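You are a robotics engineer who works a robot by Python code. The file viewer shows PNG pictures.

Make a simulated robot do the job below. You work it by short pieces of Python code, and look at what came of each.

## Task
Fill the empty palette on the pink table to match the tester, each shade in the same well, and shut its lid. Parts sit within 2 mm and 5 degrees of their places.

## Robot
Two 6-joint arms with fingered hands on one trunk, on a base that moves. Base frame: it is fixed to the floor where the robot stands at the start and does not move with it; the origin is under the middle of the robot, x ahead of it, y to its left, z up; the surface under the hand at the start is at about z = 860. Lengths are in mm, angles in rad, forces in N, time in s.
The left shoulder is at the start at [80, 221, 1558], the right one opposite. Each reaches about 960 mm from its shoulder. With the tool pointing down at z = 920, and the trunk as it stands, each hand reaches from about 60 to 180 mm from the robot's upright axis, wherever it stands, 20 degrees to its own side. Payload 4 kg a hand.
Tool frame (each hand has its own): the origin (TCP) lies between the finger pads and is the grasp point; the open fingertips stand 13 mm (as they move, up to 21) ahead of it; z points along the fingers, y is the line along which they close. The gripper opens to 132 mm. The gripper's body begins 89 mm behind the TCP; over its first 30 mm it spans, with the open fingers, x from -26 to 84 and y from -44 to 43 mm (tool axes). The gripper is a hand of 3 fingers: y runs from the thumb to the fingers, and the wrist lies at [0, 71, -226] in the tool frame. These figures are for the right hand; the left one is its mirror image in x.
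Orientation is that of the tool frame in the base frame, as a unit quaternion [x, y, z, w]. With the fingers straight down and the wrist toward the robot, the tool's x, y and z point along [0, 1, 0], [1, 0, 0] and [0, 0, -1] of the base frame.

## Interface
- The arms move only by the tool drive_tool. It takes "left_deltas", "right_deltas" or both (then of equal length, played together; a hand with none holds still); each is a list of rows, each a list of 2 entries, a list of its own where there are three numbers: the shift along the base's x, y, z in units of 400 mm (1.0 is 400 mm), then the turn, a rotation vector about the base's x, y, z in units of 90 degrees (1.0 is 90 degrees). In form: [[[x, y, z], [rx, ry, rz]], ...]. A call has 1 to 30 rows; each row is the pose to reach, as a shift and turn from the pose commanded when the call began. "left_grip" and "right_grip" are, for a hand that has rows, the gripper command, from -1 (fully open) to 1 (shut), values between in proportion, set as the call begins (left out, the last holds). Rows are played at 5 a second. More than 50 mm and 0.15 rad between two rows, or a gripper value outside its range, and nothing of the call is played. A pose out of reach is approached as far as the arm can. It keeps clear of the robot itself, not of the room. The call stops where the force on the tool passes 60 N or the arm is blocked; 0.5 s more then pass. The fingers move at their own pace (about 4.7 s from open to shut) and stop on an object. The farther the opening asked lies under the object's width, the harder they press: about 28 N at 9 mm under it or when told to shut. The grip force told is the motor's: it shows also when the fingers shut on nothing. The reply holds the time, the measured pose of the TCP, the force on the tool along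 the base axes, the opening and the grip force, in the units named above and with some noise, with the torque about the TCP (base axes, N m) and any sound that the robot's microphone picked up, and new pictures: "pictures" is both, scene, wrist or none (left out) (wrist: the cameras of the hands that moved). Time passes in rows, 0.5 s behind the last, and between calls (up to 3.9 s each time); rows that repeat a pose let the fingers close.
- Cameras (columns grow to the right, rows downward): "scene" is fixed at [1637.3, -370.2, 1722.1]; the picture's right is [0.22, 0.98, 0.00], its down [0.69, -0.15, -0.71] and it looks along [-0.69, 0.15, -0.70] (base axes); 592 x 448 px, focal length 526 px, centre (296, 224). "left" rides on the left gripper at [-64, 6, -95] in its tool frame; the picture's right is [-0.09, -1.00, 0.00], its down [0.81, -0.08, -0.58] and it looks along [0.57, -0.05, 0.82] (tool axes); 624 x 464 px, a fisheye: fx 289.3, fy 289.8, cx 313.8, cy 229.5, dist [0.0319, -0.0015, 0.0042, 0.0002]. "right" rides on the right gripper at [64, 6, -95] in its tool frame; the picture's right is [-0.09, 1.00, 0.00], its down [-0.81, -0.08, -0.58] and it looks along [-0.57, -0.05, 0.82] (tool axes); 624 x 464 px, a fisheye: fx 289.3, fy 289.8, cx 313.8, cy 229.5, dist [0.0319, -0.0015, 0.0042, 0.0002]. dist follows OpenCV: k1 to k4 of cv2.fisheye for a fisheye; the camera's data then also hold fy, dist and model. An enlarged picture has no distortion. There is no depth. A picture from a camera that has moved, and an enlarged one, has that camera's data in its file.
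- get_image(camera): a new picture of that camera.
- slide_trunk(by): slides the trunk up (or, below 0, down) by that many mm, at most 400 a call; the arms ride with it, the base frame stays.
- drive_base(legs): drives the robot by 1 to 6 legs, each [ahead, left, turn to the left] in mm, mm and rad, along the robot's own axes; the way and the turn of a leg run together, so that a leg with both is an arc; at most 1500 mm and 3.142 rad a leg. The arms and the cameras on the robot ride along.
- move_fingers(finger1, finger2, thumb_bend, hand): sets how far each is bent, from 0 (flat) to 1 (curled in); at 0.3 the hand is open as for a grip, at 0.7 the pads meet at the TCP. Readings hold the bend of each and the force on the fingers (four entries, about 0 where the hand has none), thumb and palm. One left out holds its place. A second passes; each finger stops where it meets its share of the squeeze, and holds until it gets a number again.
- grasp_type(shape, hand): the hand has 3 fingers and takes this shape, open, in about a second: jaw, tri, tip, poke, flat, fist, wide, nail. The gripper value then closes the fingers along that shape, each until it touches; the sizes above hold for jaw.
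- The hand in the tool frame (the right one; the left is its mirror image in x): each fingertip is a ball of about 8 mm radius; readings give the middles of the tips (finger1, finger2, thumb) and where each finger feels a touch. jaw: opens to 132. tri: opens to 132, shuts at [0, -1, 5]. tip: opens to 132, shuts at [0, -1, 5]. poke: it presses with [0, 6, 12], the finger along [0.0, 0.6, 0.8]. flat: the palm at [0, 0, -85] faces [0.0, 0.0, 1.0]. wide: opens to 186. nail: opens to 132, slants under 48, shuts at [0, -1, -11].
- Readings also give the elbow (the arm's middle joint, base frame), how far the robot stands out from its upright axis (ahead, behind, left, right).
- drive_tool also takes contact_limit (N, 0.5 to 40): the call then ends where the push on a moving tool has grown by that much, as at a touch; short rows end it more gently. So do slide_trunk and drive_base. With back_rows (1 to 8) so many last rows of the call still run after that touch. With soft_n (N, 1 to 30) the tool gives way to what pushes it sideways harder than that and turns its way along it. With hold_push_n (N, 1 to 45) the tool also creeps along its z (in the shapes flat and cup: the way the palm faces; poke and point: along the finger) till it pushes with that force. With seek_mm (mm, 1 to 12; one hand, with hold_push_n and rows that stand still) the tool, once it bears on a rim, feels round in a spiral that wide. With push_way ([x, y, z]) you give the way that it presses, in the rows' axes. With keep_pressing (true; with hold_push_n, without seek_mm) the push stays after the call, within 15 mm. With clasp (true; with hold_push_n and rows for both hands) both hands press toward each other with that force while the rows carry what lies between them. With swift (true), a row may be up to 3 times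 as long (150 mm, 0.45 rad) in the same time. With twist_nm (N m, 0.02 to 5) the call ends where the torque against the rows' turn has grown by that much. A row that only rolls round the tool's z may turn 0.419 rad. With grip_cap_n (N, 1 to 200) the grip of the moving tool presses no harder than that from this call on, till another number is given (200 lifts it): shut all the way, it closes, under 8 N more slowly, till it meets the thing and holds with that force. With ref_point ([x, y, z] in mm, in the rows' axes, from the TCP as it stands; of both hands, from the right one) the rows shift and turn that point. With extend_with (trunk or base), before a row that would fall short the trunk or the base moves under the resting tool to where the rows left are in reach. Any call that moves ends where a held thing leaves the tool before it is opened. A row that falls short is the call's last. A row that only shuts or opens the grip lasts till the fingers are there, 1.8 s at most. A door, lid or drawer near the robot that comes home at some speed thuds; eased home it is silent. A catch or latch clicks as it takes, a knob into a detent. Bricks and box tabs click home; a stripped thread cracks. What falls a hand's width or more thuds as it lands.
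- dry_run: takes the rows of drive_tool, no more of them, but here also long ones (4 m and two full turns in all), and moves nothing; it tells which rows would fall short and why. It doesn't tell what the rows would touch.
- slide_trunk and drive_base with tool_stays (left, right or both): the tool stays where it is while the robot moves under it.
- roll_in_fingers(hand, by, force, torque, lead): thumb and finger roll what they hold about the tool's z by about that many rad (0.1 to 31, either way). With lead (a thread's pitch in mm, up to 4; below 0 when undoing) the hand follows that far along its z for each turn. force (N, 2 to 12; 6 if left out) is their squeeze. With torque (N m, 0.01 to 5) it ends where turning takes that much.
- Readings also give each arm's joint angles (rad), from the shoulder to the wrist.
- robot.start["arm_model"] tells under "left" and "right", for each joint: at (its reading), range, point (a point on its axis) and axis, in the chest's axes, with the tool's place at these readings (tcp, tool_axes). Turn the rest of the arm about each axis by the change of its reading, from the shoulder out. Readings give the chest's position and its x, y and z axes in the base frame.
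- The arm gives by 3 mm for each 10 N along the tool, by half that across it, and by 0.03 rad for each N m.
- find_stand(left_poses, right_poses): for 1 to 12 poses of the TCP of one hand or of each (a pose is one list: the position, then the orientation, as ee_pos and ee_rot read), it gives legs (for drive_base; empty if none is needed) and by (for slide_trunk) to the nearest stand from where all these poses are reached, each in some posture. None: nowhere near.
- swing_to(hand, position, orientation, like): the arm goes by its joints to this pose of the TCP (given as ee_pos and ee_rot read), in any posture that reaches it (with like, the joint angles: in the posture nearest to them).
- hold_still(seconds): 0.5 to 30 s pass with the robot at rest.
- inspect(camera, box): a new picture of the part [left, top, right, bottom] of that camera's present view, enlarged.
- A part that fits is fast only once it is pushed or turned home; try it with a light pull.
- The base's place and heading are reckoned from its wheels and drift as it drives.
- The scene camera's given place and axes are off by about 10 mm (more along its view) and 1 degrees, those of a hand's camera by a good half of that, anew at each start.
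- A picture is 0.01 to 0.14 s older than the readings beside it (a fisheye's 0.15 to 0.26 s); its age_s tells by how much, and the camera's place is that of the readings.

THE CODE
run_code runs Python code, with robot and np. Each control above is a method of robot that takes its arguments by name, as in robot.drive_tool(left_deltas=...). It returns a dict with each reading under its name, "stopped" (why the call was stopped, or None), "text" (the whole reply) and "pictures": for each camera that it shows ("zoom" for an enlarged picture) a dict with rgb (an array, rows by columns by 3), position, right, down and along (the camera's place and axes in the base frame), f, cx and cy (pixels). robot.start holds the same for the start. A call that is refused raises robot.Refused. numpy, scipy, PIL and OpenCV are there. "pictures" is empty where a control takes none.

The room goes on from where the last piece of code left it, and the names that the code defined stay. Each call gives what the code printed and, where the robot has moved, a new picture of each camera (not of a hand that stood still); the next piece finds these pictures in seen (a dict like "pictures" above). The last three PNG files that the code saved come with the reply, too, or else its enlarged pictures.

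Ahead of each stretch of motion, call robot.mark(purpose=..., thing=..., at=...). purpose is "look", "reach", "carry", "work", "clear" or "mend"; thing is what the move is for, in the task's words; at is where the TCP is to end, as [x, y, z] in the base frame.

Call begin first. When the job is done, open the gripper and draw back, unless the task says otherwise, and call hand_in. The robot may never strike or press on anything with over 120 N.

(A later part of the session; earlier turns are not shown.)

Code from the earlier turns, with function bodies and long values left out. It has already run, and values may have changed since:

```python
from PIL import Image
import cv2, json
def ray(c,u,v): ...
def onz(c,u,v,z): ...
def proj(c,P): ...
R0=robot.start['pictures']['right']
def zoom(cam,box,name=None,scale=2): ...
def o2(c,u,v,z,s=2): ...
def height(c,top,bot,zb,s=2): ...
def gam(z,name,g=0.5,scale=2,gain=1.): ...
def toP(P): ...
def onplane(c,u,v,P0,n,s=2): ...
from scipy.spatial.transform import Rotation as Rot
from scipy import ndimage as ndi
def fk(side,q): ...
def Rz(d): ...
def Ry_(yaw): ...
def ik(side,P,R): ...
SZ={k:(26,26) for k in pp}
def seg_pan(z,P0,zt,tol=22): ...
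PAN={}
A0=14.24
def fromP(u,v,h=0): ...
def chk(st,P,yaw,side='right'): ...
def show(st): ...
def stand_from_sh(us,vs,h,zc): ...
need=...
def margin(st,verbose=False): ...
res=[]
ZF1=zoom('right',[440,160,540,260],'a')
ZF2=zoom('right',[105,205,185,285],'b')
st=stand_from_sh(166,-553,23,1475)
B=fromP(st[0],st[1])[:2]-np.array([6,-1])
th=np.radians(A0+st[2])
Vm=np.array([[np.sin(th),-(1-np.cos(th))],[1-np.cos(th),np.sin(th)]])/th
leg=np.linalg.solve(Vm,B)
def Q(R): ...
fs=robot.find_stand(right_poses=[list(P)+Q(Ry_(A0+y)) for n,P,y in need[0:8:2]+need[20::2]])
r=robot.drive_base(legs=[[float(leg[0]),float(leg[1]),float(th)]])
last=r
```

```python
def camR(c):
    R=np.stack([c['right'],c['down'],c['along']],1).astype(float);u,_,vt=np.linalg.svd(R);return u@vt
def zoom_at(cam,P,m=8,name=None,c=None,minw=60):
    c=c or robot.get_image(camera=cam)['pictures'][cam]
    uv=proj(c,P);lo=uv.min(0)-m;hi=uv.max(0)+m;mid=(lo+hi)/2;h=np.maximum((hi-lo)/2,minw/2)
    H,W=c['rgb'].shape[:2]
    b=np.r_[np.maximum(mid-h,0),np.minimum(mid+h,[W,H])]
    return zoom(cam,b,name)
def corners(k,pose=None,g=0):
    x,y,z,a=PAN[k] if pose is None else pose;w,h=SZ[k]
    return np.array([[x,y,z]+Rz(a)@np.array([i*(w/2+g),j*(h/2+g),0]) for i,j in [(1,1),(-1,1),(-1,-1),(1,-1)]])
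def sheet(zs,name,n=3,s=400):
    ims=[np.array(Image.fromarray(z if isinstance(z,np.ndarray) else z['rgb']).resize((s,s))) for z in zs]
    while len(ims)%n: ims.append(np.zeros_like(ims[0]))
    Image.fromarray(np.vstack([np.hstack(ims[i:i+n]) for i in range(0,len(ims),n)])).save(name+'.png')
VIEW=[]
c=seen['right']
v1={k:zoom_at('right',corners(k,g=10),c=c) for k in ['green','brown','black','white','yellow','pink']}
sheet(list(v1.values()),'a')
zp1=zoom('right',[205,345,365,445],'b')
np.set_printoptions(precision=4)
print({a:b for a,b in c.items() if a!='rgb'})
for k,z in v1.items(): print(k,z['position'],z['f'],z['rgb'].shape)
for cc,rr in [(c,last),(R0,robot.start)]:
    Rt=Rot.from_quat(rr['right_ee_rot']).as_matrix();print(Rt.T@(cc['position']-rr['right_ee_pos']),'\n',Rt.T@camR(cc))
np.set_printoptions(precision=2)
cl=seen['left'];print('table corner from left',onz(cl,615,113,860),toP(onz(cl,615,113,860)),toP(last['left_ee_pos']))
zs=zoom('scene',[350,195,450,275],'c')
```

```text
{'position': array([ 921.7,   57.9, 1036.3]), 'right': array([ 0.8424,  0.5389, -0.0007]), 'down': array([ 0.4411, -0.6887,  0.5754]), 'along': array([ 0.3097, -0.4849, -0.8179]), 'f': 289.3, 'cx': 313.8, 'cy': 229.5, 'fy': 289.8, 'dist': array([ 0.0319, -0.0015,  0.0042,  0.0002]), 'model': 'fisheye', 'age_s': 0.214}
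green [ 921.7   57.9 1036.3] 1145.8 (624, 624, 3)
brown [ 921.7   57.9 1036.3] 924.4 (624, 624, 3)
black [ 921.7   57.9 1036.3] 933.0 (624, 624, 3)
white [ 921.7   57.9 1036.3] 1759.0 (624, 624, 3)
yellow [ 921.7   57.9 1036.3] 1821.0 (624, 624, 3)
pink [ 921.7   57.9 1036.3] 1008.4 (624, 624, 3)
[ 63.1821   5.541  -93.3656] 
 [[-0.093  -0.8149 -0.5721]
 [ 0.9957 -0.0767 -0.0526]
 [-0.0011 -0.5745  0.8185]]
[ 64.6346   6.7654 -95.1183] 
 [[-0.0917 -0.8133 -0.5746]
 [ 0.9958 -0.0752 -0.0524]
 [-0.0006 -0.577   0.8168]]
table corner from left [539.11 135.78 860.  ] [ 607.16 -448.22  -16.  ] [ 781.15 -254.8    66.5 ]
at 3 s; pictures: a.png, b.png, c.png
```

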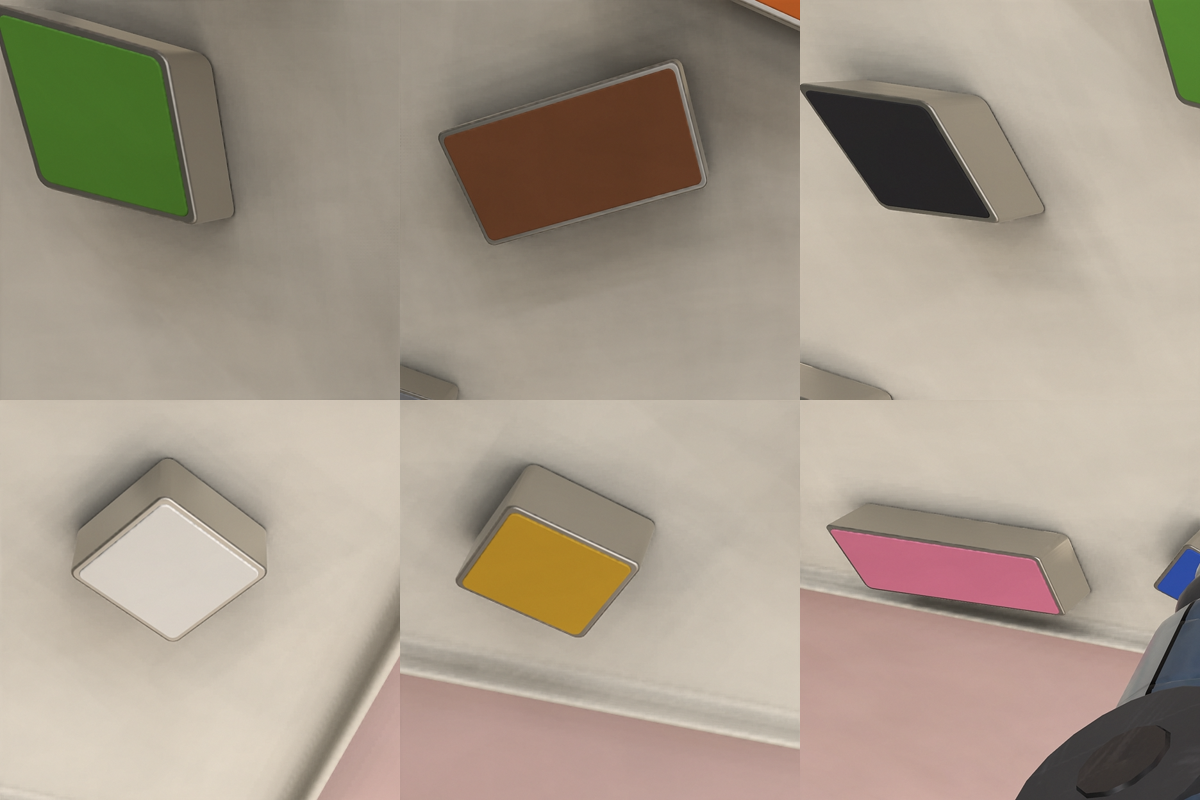

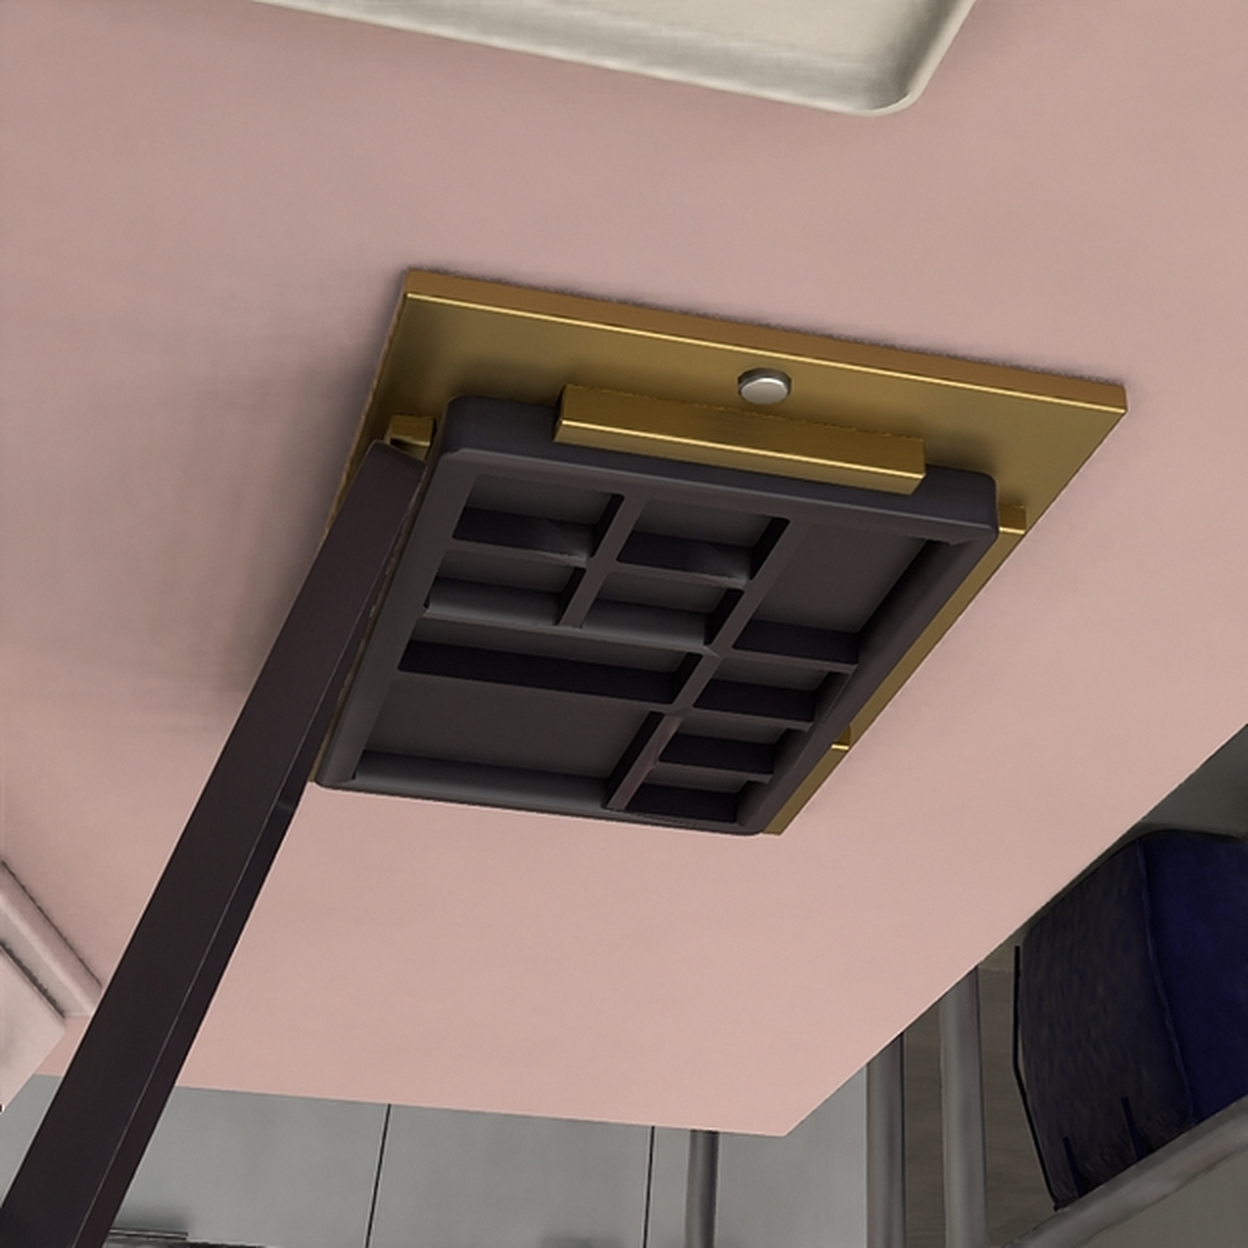

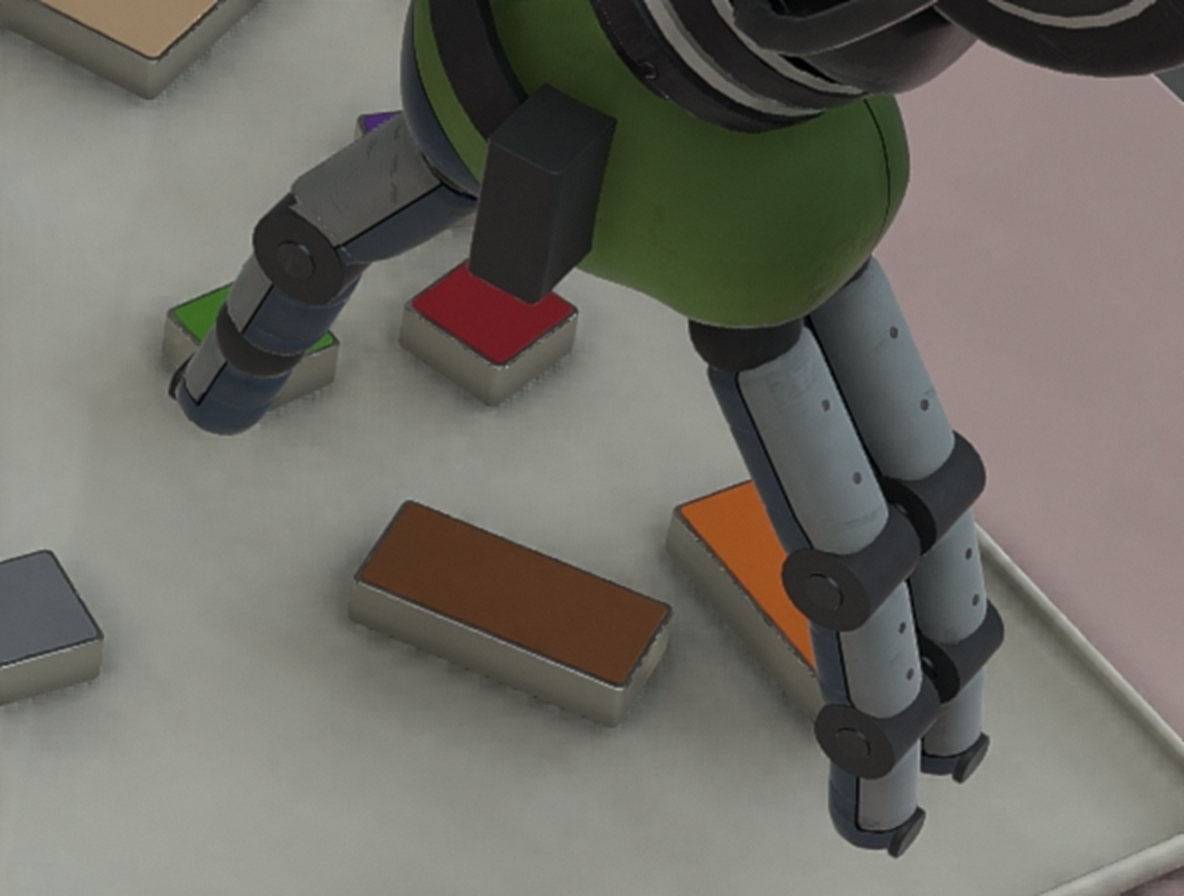

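```python
def colour_quad(z,seed,tol=None):
    rgb=z['rgb'].astype(np.float32);im=cv2.GaussianBlur(rgb,(0,0),1.0)
    u,v=int(seed[0]),int(seed[1]);col=np.median(im[v-6:v+7,u-6:u+7].reshape(-1,3),0)
    d=np.linalg.norm(im-col,axis=2);tol=tol or 24
    m=ndi.binary_opening(d<tol,iterations=2);lab,_=ndi.label(m);m=ndi.binary_fill_holes(lab==lab[v,u])
    cnt=max(cv2.findContours(m.astype(np.uint8),cv2.RETR_EXTERNAL,cv2.CHAIN_APPROX_NONE)[0],key=len)
    hull=cv2.convexHull(cnt)
    for e in np.arange(3,80,1.):
        ap=cv2.approxPolyDP(hull,e,True)[:,0].astype(float)
        if len(ap)<=4: break
    pts=cnt[:,0].astype(float);ctr=ap.mean(0);lines=[]
    for i in range(4):
        a,b=ap[i],ap[(i+1)%4];L=np.linalg.norm(b-a);t=(b-a)/L;n=np.array([t[1],-t[0]]);n*=np.sign(n@(a-ctr))
        s=(pts-a)@t/L;sel=(s>.12)&(s<.88)&(np.abs((pts-a)@n)<14)
        vx,vy,x0,y0=cv2.fitLine(pts[sel].astype(np.float32),cv2.DIST_HUBER,0,.01,.01).ravel()
        nn=np.array([vy,-vx]);nn*=np.sign(nn@n);lines.append((nn,nn@[x0+.5,y0+.5]+1.0))
    return np.array([np.linalg.solve(np.array([lines[i-1][0],lines[i][0]]),[lines[i-1][1],lines[i][1]]) for i in range(4)])
def draw(z,polys,col=(255,0,0),im=None):
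    im=z['rgb'].copy() if im is None else im
    for q in polys: cv2.polylines(im,[np.round((np.array(q)-.5)*16).astype(np.int32)],True,col,1,cv2.LINE_AA,4)
    return im
seeds=dict(green=(100,120),brown=(170,150),black=(100,150),white=(170,170),yellow=(150,170),pink=(150,170))
OBS=[];ims=[]
for k,z in v1.items():
    q=colour_quad(z,np.array(seeds[k])*624/400);OBS.append((0,k,z,q));ims.append(draw(z,[q]))
    W=np.array([onz(z,*a,875) for a in q]);print(k,W.mean(0),W.mean(0)-PAN[k][:3],np.linalg.norm(W-np.roll(W,1,0),axis=1))
sheet(ims,'a')
# nominal mount
MT=np.array([63.9,6.0,-94.7]);al=-MT+np.array([0,0,0]);
MR=np.array([[-0.0922,-0.8141,-0.5734],[0.9957,-0.0754,-0.0531],[0,-0.5758,0.8176]]);u_,_,vt=np.linalg.svd(MR);MR=u_@vt
def tcp_of(c):
    R=camR(c)@MR.T;return np.array(c['position'])-R@MT,R
def yaw_of(R): return np.degrees(np.arctan2(R[1,1],R[0,1]))
print(tcp_of(c),tcp_of(R0))
CMD=dict(P=tcp_of(c)[0],R=tcp_of(c)[1])
def rows_for(poses):
    return [[((P-CMD['P'])/400).tolist(),(Rot.from_matrix(R@CMD['R'].T).as_rotvec()/(np.pi/2)).tolist()] for P,R in poses]
def path(pts,R1=None,step=40,rstep=0.135,rspan=(0,1),nmin=1,smooth=25):
    pts=np.array([CMD['P']]+[np.array(p,float) for p in pts]);R0_=CMD['R'];R1=R0_ if R1 is None else R1
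    rv=Rot.from_matrix(R1@R0_.T).as_rotvec()
    dense=[pts[0]]
    for i in range(1,len(pts)-1):
        a,b,cc=pts[i-1],pts[i],pts[i+1];la,lb=np.linalg.norm(a-b),np.linalg.norm(cc-b)
        p0=b+(a-b)/la*min(smooth,la/2);p2=b+(cc-b)/lb*min(smooth,lb/2)
        dense+=[(1-t)**2*p0+2*t*(1-t)*b+t*t*p2 for t in np.linspace(0,1,9)]
    dense=np.array(dense+[pts[-1]]);s=np.r_[0,np.cumsum(np.linalg.norm(np.diff(dense,axis=0),axis=1)+1e-9)]
    n=int(max(nmin,np.ceil(max(s[-1]/step,np.linalg.norm(rv)/rstep/(rspan[1]-rspan[0]))*1.25)))
    t=np.arange(1,n+1)/n;a=.2;e=np.where(t<a,t*t/(2*a),np.where(t>1-a,(1-a)-(1-t)**2/(2*a),t-a/2))/(1-a)
    return [(np.array([np.interp(f*s[-1],s,dense[:,j]) for j in range(3)]),Rot.from_rotvec(rv*np.clip((f-rspan[0])/(rspan[1]-rspan[0]),0,1)).as_matrix()@R0_) for f in e]
LOG=[]
def gval(mm): return float(np.clip(1-2*mm/132,-1,1))
def go(poses,gap=None,quiet=False,**kw):
    global last
    if gap is not None: kw['right_grip']=gval(gap)
    r=robot.drive_tool(right_deltas=rows_for(poses),pictures='wrist',**kw);last=r
    P,R=tcp_of(r['pictures']['right'])
    if r['stopped']: CMD['P'],CMD['R']=P,R
    else: CMD['P'],CMD['R']=poses[-1]
    LOG.append((CMD['P'].copy(),CMD['R'].copy(),P,R,np.array(r['right_ee_pos']),np.array(r['right_ee_rot'])))
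    if not quiet: rep(r)
    return r
def rep(r):
    c=r['pictures'].get('right') or robot.get_image(camera='right')['pictures']['right'];P,R=tcp_of(c)
    print('t',r['time'],'stopped',r['stopped'],'| tcp',P,'err',P-CMD['P'],'roterr',np.degrees(Rot.from_matrix(R@CMD['R'].T).as_rotvec()),'F',r['right_contact_force'],'gap',r['right_finger_gap'],'gf',r['right_gripper_force'],r['right_finger forces'],'tips',r['right_fingertips'])
    ex=[l for l in r['text'].split('\n') if l.split(':')[0] not in robot.start]
    if ex: print('   ',ex)
off=np.array([-12,8,0])
ps=path([np.r_[PAN['black'][:2]+off[:2],875+30+83]],Ry_(PAN['black'][3]));print(len(ps))
print(robot.dry_run(right_deltas=rows_for(ps))['text'])
```

```text
green [817.42 -12.77 875.  ] [-21.61   6.79   0.  ] [25.58 25.66 25.6  25.62]
brown [904.36  16.11 875.  ] [-16.27   9.33   0.  ] [58.84 25.39 58.91 25.56]
black [752.53 -80.07 875.  ] [-25.33   2.11   0.  ] [25.53 25.92 25.55 25.89]
white [990.47 -77.6  875.  ] [-9.41  3.94  0.  ] [25.29 25.42 25.27 25.37]
yellow [ 936.57 -140.84  875.  ] [-12.56  -0.54   0.  ] [25.59 25.35 25.63 25.38]
pink [ 791.52 -196.33  875.  ] [-22.    -5.48   0.  ] [25.65 59.09 25.83 59.01]
(array([956.14,   3.8 , 941.57]), array([[-0.61,  0.79, -0.  ],
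       [ 0.79,  0.61,  0.  ],
       [ 0.  , -0.  , -1.  ]])) (array([ 600.34, -220.51,  942.41]), array([[-0.,  1., -0.],
       [ 1.,  0., -0.],
       [-0., -0., -1.]]))
17
right hand would fall short: row 2, 3, 4, 5, 6, 7, 8, 9, 10, 11, 12, 13, 14, 15, 16, 17 (row 2: joint 5 at its end (1 is at the shoulder); short by 8.0 mm and 0.052 rad; another posture of the arm reaches the last pose; with extend_with the robot looks for a place from which the rows are in reach)
right fingertips at the last pose, as now bent (base frame): [[806.0, -137.0, 985.0], [784.0, -147.0, 985.0], [734.0, -6.0, 986.0]]
at 3 s; pictures: scene, a.png
```

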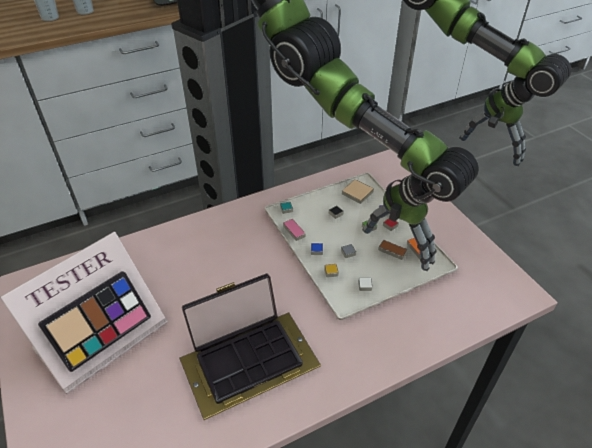

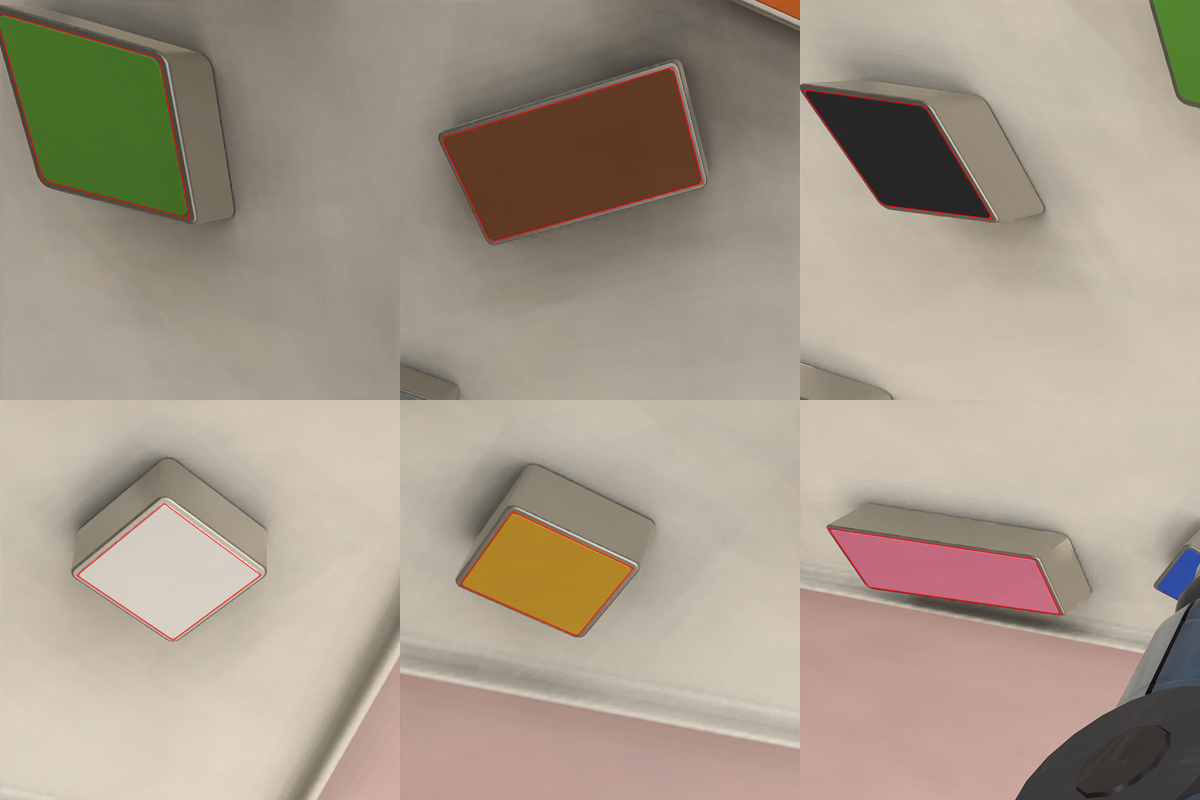

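```python
def ikw(P,R,dz=0):
    A=np.array(last['chest axes']);return ik('right',A@(P-np.array(last['chest position'])-[0,0,dz]),A@R)
ps0=path([np.r_[760,-76,875+42+83]],Ry_(PAN['black'][3]),nmin=18)
ax=Rz(37.6)@np.array([0,-1,0.])
n=len(ps0);tt=np.arange(1,n+1)/n
ps=[(P,Rot.from_rotvec(ax*0.17*np.sin(np.pi*t**0.75)).as_matrix()@R) for (P,R),t in zip(ps0,tt)]
print([round(ikw(P,R)[0][5],2) for P,R in ps])
d=robot.dry_run(right_deltas=rows_for(ps));print(d['text'],d.keys())
if 'fall short' not in d['text']:
    r=robot.grasp_type(shape='tri',hand='right');rep(r)
    r=go(ps,gap=42)
```

```text
[np.float64(-2.02), np.float64(-2.04), np.float64(-2.06), np.float64(-2.08), np.float64(-2.08), np.float64(-2.08), np.float64(-2.06), np.float64(-2.03), np.float64(-1.99), np.float64(-1.95), np.float64(-1.9), np.float64(-1.85), np.float64(-1.79), np.float64(-1.73), np.float64(-1.67), np.float64(-1.63), np.float64(-1.61), np.float64(-1.62)]
right hand would fall short: row 1, 2, 3, 4, 5, 6, 7, 8, 9, 10, 11, 12, 13, 14, 15, 16, 17, 18 (row 1: joint 5 at its end (1 is at the shoulder); short by 3.0 mm and 0.052 rad; another posture of the arm reaches the last pose; with extend_with the robot looks for a place from which the rows are in reach)
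right fingertips at the last pose, as now bent (base frame): [[800.0, -139.0, 997.0], [778.0, -149.0, 997.0], [728.0, -8.0, 998.0]] dict_keys(['stopped', 'text', 'right hand would fall short', 'right fingertips at the last pose, as now bent (base frame)', 'pictures'])
at 3 s; pictures: scene
```

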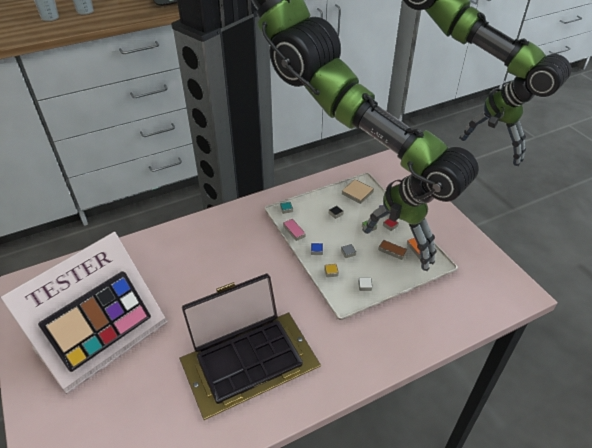

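```python
def fkw(q):
    A=np.array(last['chest axes']);P,R,_=fk('right',q);u,_,vt=np.linalg.svd(A.T@R);return A.T@P+np.array(last['chest position']),u@vt
Pg,Rg=ps0[-1]
q0=ikw(CMD['P'],CMD['R'])[0];q1=ikw(Pg,Rg)[0];print(q0,q1)
n=18;t=np.arange(1,n+1)/n;a=.2;e=np.where(t<a,t*t/(2*a),np.where(t>1-a,(1-a)-(1-t)**2/(2*a),t-a/2))/(1-a)
ps=[]
for f,tt in zip(e,t):
    q=q0+(q1-q0)*f;q[5]=q0[5]+(q1[5]-q0[5])*tt**.7
    ps.append(fkw(q))
ps[-1]=(Pg,Rg)
for P,R in ps: print(P,R[:,2],round(yaw_of(R)))
d=robot.dry_run(right_deltas=rows_for(ps));print(d['text'])
```

```text
[ 0.    0.71  0.    0.58  0.   -1.99 -0.  ] [ 0.04 -0.21  0.    2.02  0.68 -1.62  1.87]
[964.57   9.94 937.27] [ 0.04  0.03 -1.  ] 37
[969.02  12.34 932.53] [ 0.09  0.04 -1.  ] 34
[971.14  12.25 927.07] [ 0.14  0.05 -0.99] 29
[970.02   9.23 921.85] [ 0.19  0.04 -0.98] 22
[965.9    4.29 918.37] [ 0.24  0.03 -0.97] 15
[959.04  -1.98 916.72] [ 0.27  0.01 -0.96] 7
[949.47  -9.29 916.77] [ 0.29 -0.01 -0.96] 0
[937.27 -17.33 918.45] [ 0.29 -0.03 -0.96] -8
[922.51 -25.81 921.72] [ 0.29 -0.05 -0.96] -16
[905.34 -34.46 926.62] [ 0.28 -0.06 -0.96] -24
[885.91 -43.02 933.2 ] [ 0.25 -0.07 -0.97] -31
[864.38 -51.29 941.56] [ 0.21 -0.08 -0.97] -38
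[840.96 -59.09 951.85] [ 0.17 -0.08 -0.98] -45
[815.85 -66.3  964.21] [ 0.12 -0.07 -0.99] -52
[790.76 -72.43 978.03] [ 0.07 -0.05 -1.  ] -57
[772.32 -75.94 989.56] [ 0.02 -0.03 -1.  ] -62
[761.92 -77.03 997.16] [ 0.   -0.01 -1.  ] -65
[ 760.  -76. 1000.] [-0.  0. -1.] -66
every row is in reach
right fingertips at the last pose, as now bent (base frame): [[800.0, -139.0, 997.0], [778.0, -149.0, 997.0], [728.0, -8.0, 998.0]]
at 3 s; pictures: scene
```

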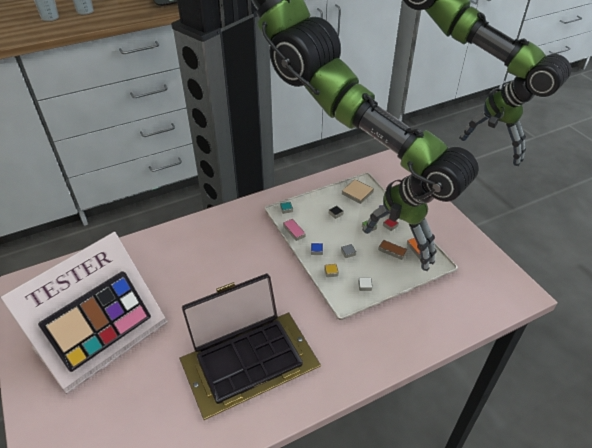

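```python
ps=[]
for f,tt in zip(e,t):
    q=q0+(q1-q0)*f;q[5]=q0[5]+(q1[5]-q0[5])*tt**.85
    zt=CMD['P'][2]+(Pg[2]-CMD['P'][2])*f**1.5
    for it in range(6): q[1]+=(zt-fkw(q)[0][2])/480
    ps.append(fkw(q))
ps[-1]=(Pg,Rg)
pr=[(CMD['P'],CMD['R'])]+ps
print(max(Rot.from_matrix(pr[i+1][1]@pr[i][1].T).magnitude() for i in range(n)))
for P,R in ps[::3]: print(P,R[:,2],round(yaw_of(R)))
d=robot.dry_run(right_deltas=rows_for(ps));print(d['text'])
if 'fall short' not in d['text']:
    r=robot.grasp_type(shape='tri',hand='right');rep(r)
    r=go(ps,gap=42)
```

```text
0.1390370965075108
[964.55   9.93 941.62] [ 0.04  0.02 -1.  ] 37
[985.74  21.38 945.06] [ 0.21  0.05 -0.98] 22
[980.27  14.14 954.25] [ 0.32  0.02 -0.95] -1
[942.94  -6.44 966.68] [ 0.33 -0.02 -0.95] -24
[873.58 -35.37 981.65] [ 0.22 -0.04 -0.97] -45
[781.37 -69.58 996.65] [ 0.04 -0.02 -1.  ] -62
every row is in reach
right fingertips at the last pose, as now bent (base frame): [[800.0, -139.0, 997.0], [778.0, -149.0, 997.0], [728.0, -8.0, 998.0]]
t 4.2 stopped None | tcp [956.37   5.22 942.49] err [0.23 1.42 0.92] roterr [-0.05  0.04 -0.  ] F [-0.5, 1.1, -0.4] gap 132.0 gf 0.0 [0.0, 0.1, 0.0, 0.1, 0.0, 0.1] tips [[11.6, 74.4, 5.2], [-12.0, 74.0, 4.1], [0.4, -75.6, 3.6]]
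t 8.9 stopped None | tcp [ 758.84  -78.38 1001.67] err [-1.16 -2.38  1.67] roterr [-0.12  0.12  0.22] F [-0.5, 0.0, 1.0] gap 41.2 gf 0.0 [0.0, 0.0, 0.0, 0.1, 0.0, 0.0] tips [[11.6, 28.9, 4.4], [-12.8, 29.1, 4.6], [0.3, -30.2, 3.6]]
    ["right joints allow a turn about the tool's z of: [1.047, -0.524]"]
at 9 s; pictures: scene, right
```

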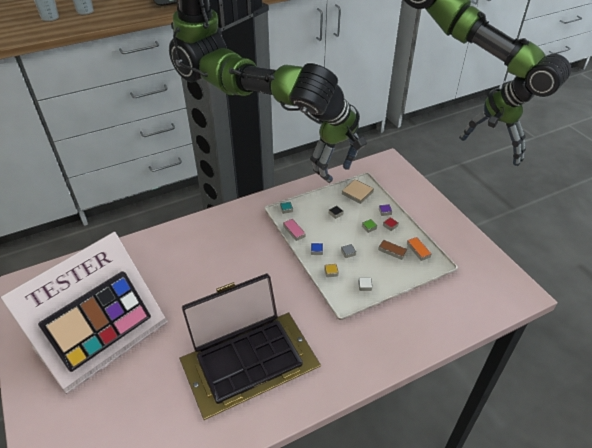

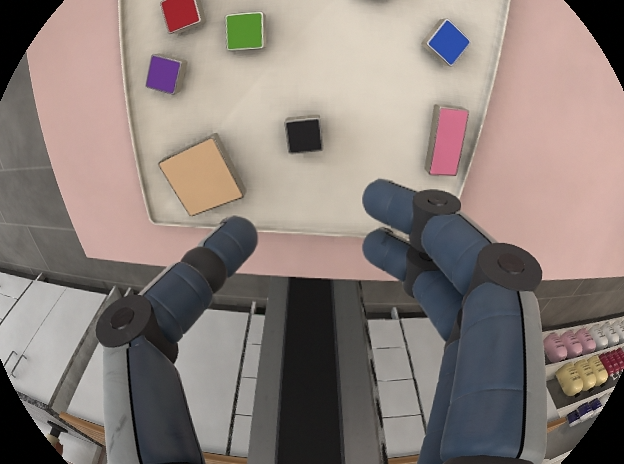

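```python
print(last['text'])
c=seen['right'];print(tcp_of(c)[0],tcp_of(robot.get_image(camera='right')['pictures']['right'])[0])
px=dict(black=(303,134),beige=(200,175),purple=(164,74),green=(245,31),blue=(449,42),pink=(449,141))
ims=[]
for k,p_ in px.items():
    h=52 if k in('beige','pink') else 32
    z=zoom('right',[p_[0]-h,max(0,p_[1]-h),p_[0]+h,p_[1]+h])
    sd=proj(z,np.array(z['position'])+100*camR(z)@camR(c).T@ray(c,*p_))[0]
    q=colour_quad(z,sd);OBS.append((1,k,z,q));ims.append(draw(z,[q]))
    W=np.array([onz(z,*a,875) for a in q]);print(k,W.mean(0),W.mean(0)-PAN[k][:3],np.linalg.norm(W-np.roll(W,1,0),axis=1))
sheet(ims,'a')
ZF3=zoom('right',[350,170,460,280],'b');ZF4=zoom('right',[185,205,275,295],'c')
```

```text
time: 8.9
left_ee_pos: [683.9, 352.0, 942.6]
left_ee_rot: [0.439, 0.898, 0.0, -0.001]
left_contact_force: [0.1, 0.4, -0.7]
left_moment: [0.01, 0.0, 0.01]
left_finger_gap: 132.0
left_gripper_force: 0.0
left_shape: jaw
left_bend: [0.3, 0.3, 0.3]
left_finger forces: [0.0, 0.1, 0.1, 0.0, 0.1, 0.0]
left_fingertips: [[-11.9, 73.1, 5.2], [12.2, 73.8, 4.7], [-0.2, -75.0, 3.9]]
left_joint angles: [0.0, 0.686, 0.0, 0.63, 0.0, -2.014, 0.0]
left_elbow: [483.5, 196.8, 1290.7]
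right_ee_pos: [759.0, -76.0, 1001.9]
right_ee_rot: [0.977, 0.212, -0.001, 0.001]
right_contact_force: [-0.5, 0.0, 1.0]
right_moment: [0.0, 0.0, -0.01]
right_finger_gap: 41.2
right_gripper_force: 0.0
right_shape: tri
right_bend: [0.57, 0.57, 0.57]
right_finger forces: [0.0, 0.0, 0.0, 0.1, 0.0, 0.0]
right_fingertips: [[11.6, 28.9, 4.4], [-12.8, 29.1, 4.6], [0.3, -30.2, 3.6]]
right_joint angles: [0.04, -0.22, 0.0, 2.03, 0.684, -1.632, 1.873]
right_elbow: [511.0, -337.6, 1182.7]
right joints allow a turn about the tool's z of: [1.047, -0.524]
trunk travel left (down, up): [-811.0, 29.0]
robot x, y, heading: [344.8, -187.7, 0.657]
stands out: [726.0, 290.0, 293.0, 295.0]
chest position: [349.5, -188.2, 1559.3]
chest axes: [[0.7889, 0.6145, -0.0024], [-0.6145, 0.7889, 0.0], [0.0018, 0.0015, 1.0]]
[ 758.84  -78.38 1001.67] [ 758.84  -78.38 1001.67]
black [753.58 -72.56 875.  ] [-24.29   9.61   0.  ] [25.19 25.3  25.28 25.28]
beige [689.31   3.31 875.  ] [-28.77  13.36   0.  ] [58.51 58.36 58.36 58.41]
purple [772.36  50.53 875.  ] [-24.02  16.66   0.  ] [25.3  25.08 25.2  25.1 ]
green [818.03  -5.96 875.  ] [-21.    13.59   0.  ] [25.1  25.18 25.12 25.17]
blue [ 865.6  -148.65  875.  ] [-17.14   6.47   0.  ] [25.07 25.09 25.03 25.09]
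pink [ 792.54 -187.23  875.  ] [-20.98   3.62   0.  ] [25.41 58.3  25.15 58.26]
at 9 s; pictures: a.png, b.png, c.png
```

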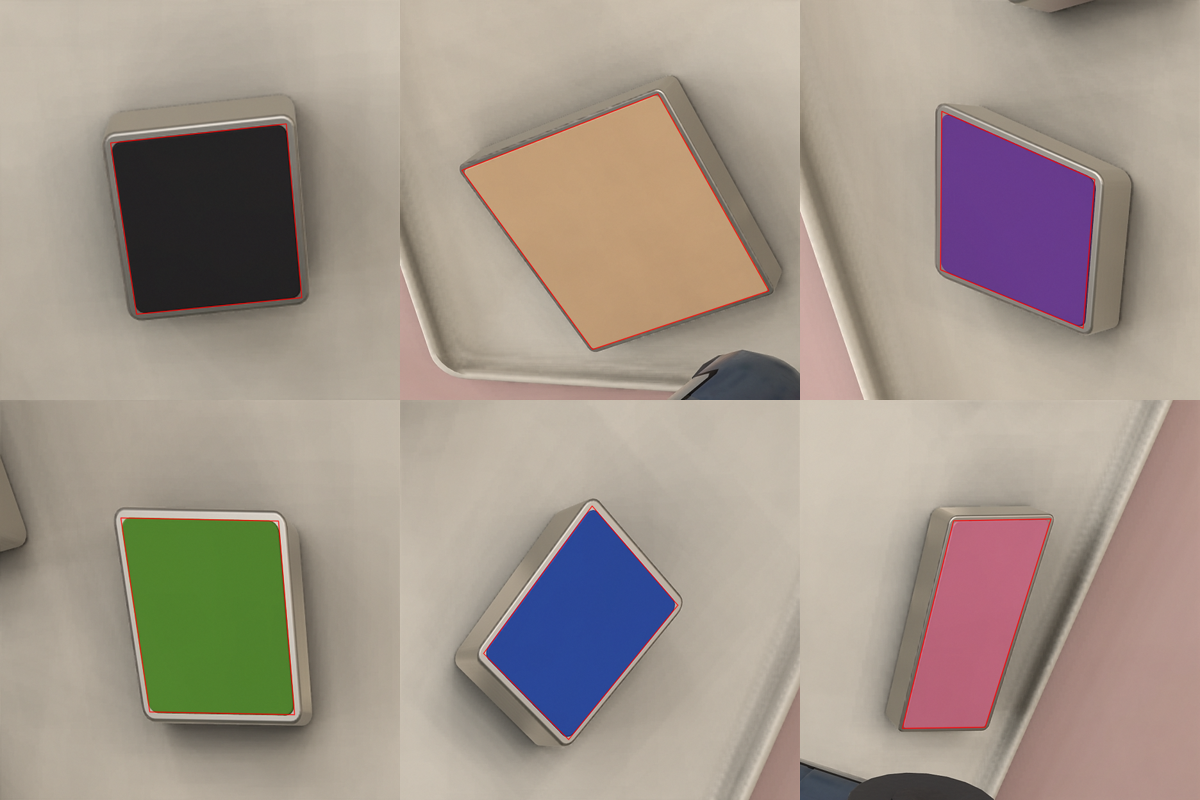

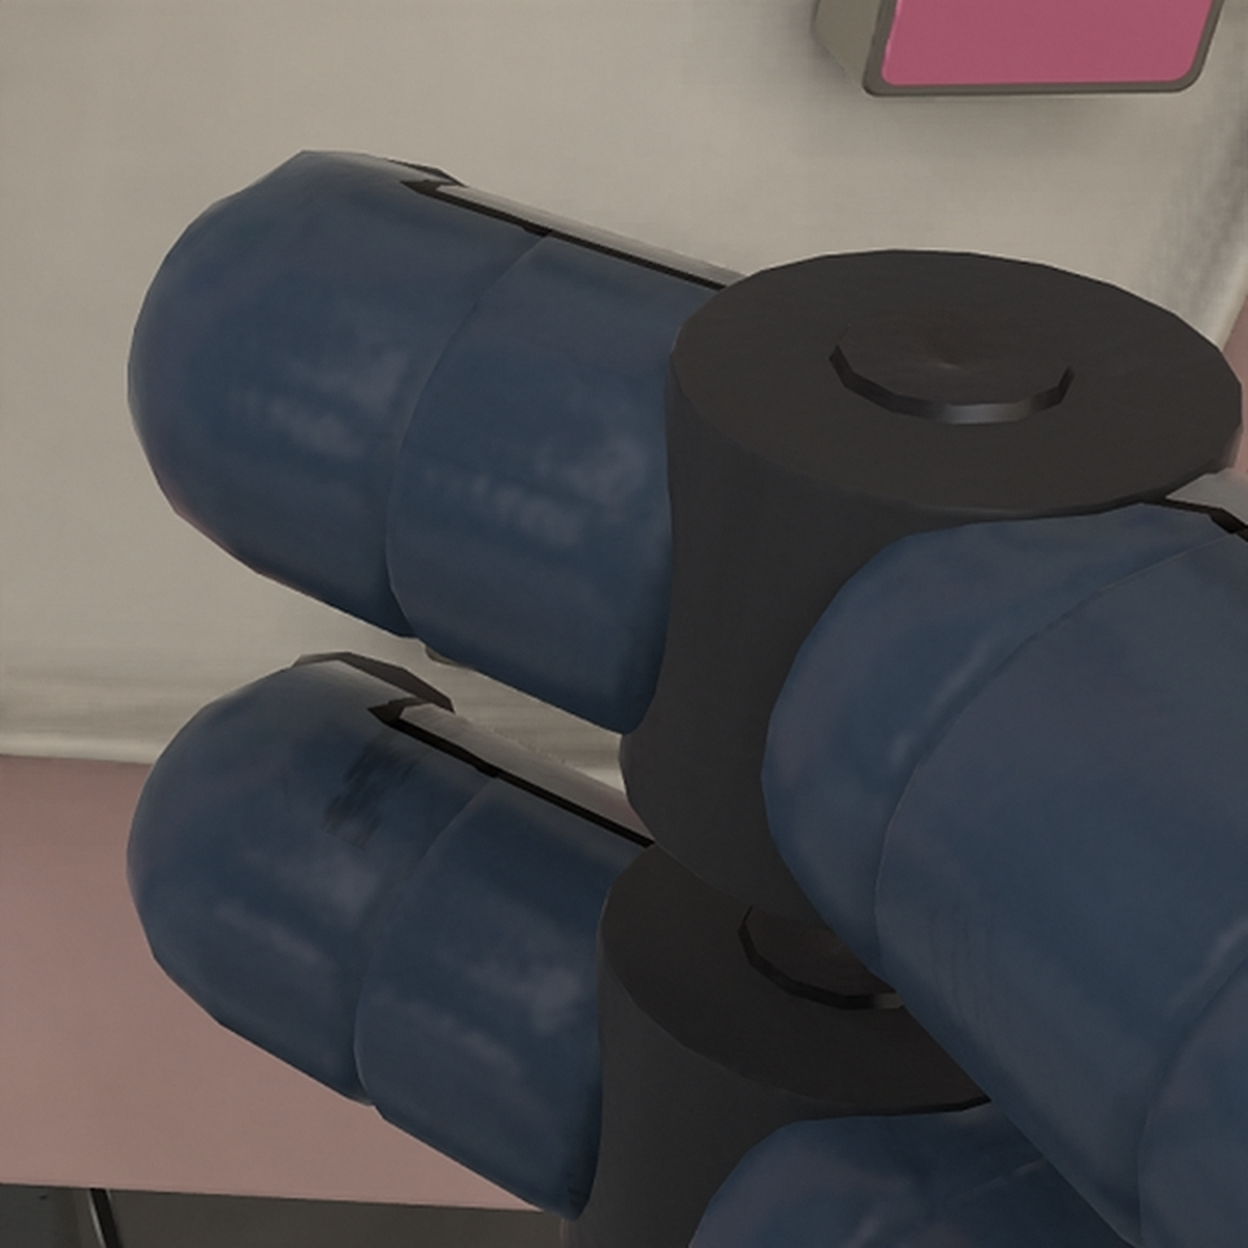

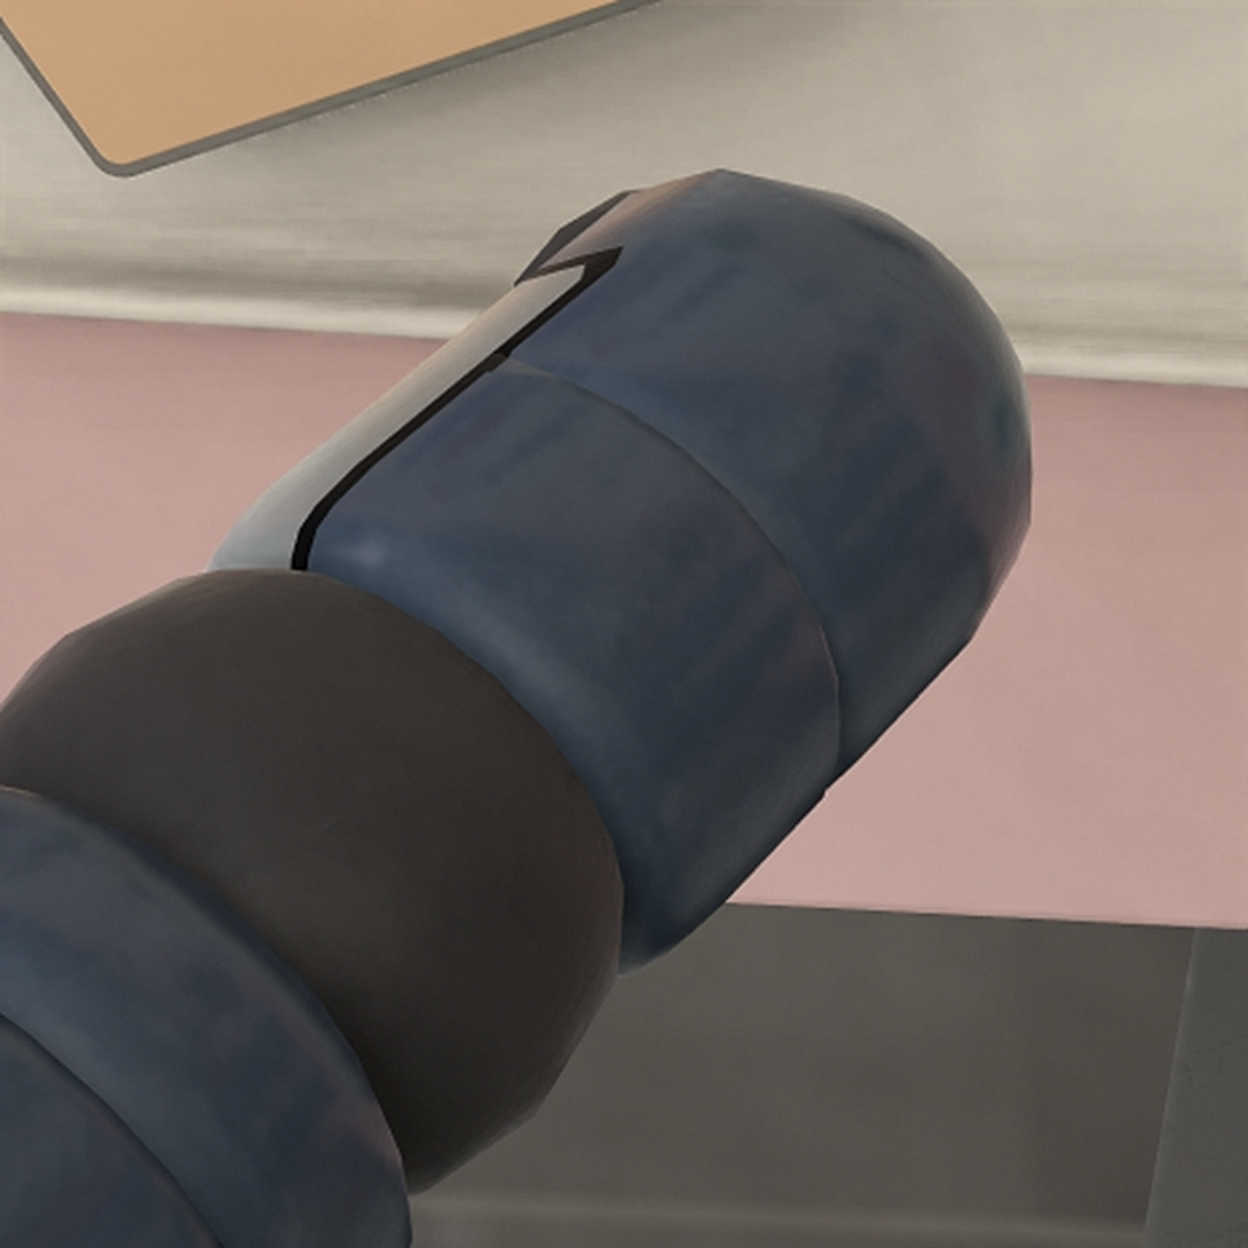

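```python
c1=seen['right']
VP={0:(np.array([956.2,4.5,942.3]),tcp_of(v1['green'])[1]),1:((tcp_of(c1)[0]+np.array(last['right_ee_pos'])+CMD['P']+[0,.7,.7])/3,Rot.from_matrix([tcp_of(c1)[1],Rot.from_quat(last['right_ee_rot']).as_matrix(),CMD['R']]).mean().as_matrix())}
CMD['P']=CMD['P']+[0,.7,.7]
r=robot.slide_trunk(by=-83);last=r;CMD['P']=CMD['P']-[0,0,83];rep(r);print(r['left_contact_force'],r['chest position'],r['right_ee_pos'])
```

```text
t 10.5 stopped None | tcp [758.8  -76.66 919.77] err [-1.2  -1.36  2.07] roterr [-0.1   0.03  0.23] F [0.0, 0.8, -0.1] gap 41.2 gf 0.2 [0.1, 0.0, 0.0, 0.0, 0.0, 0.0] tips [[11.6, 28.9, 4.4], [-12.8, 29.1, 4.6], [0.3, -30.2, 3.6]]
[-0.6, -0.8, -0.2] [350.3, -188.2, 1475.7] [757.9, -76.2, 919.6]
at 10 s; pictures: scene, right, left
```

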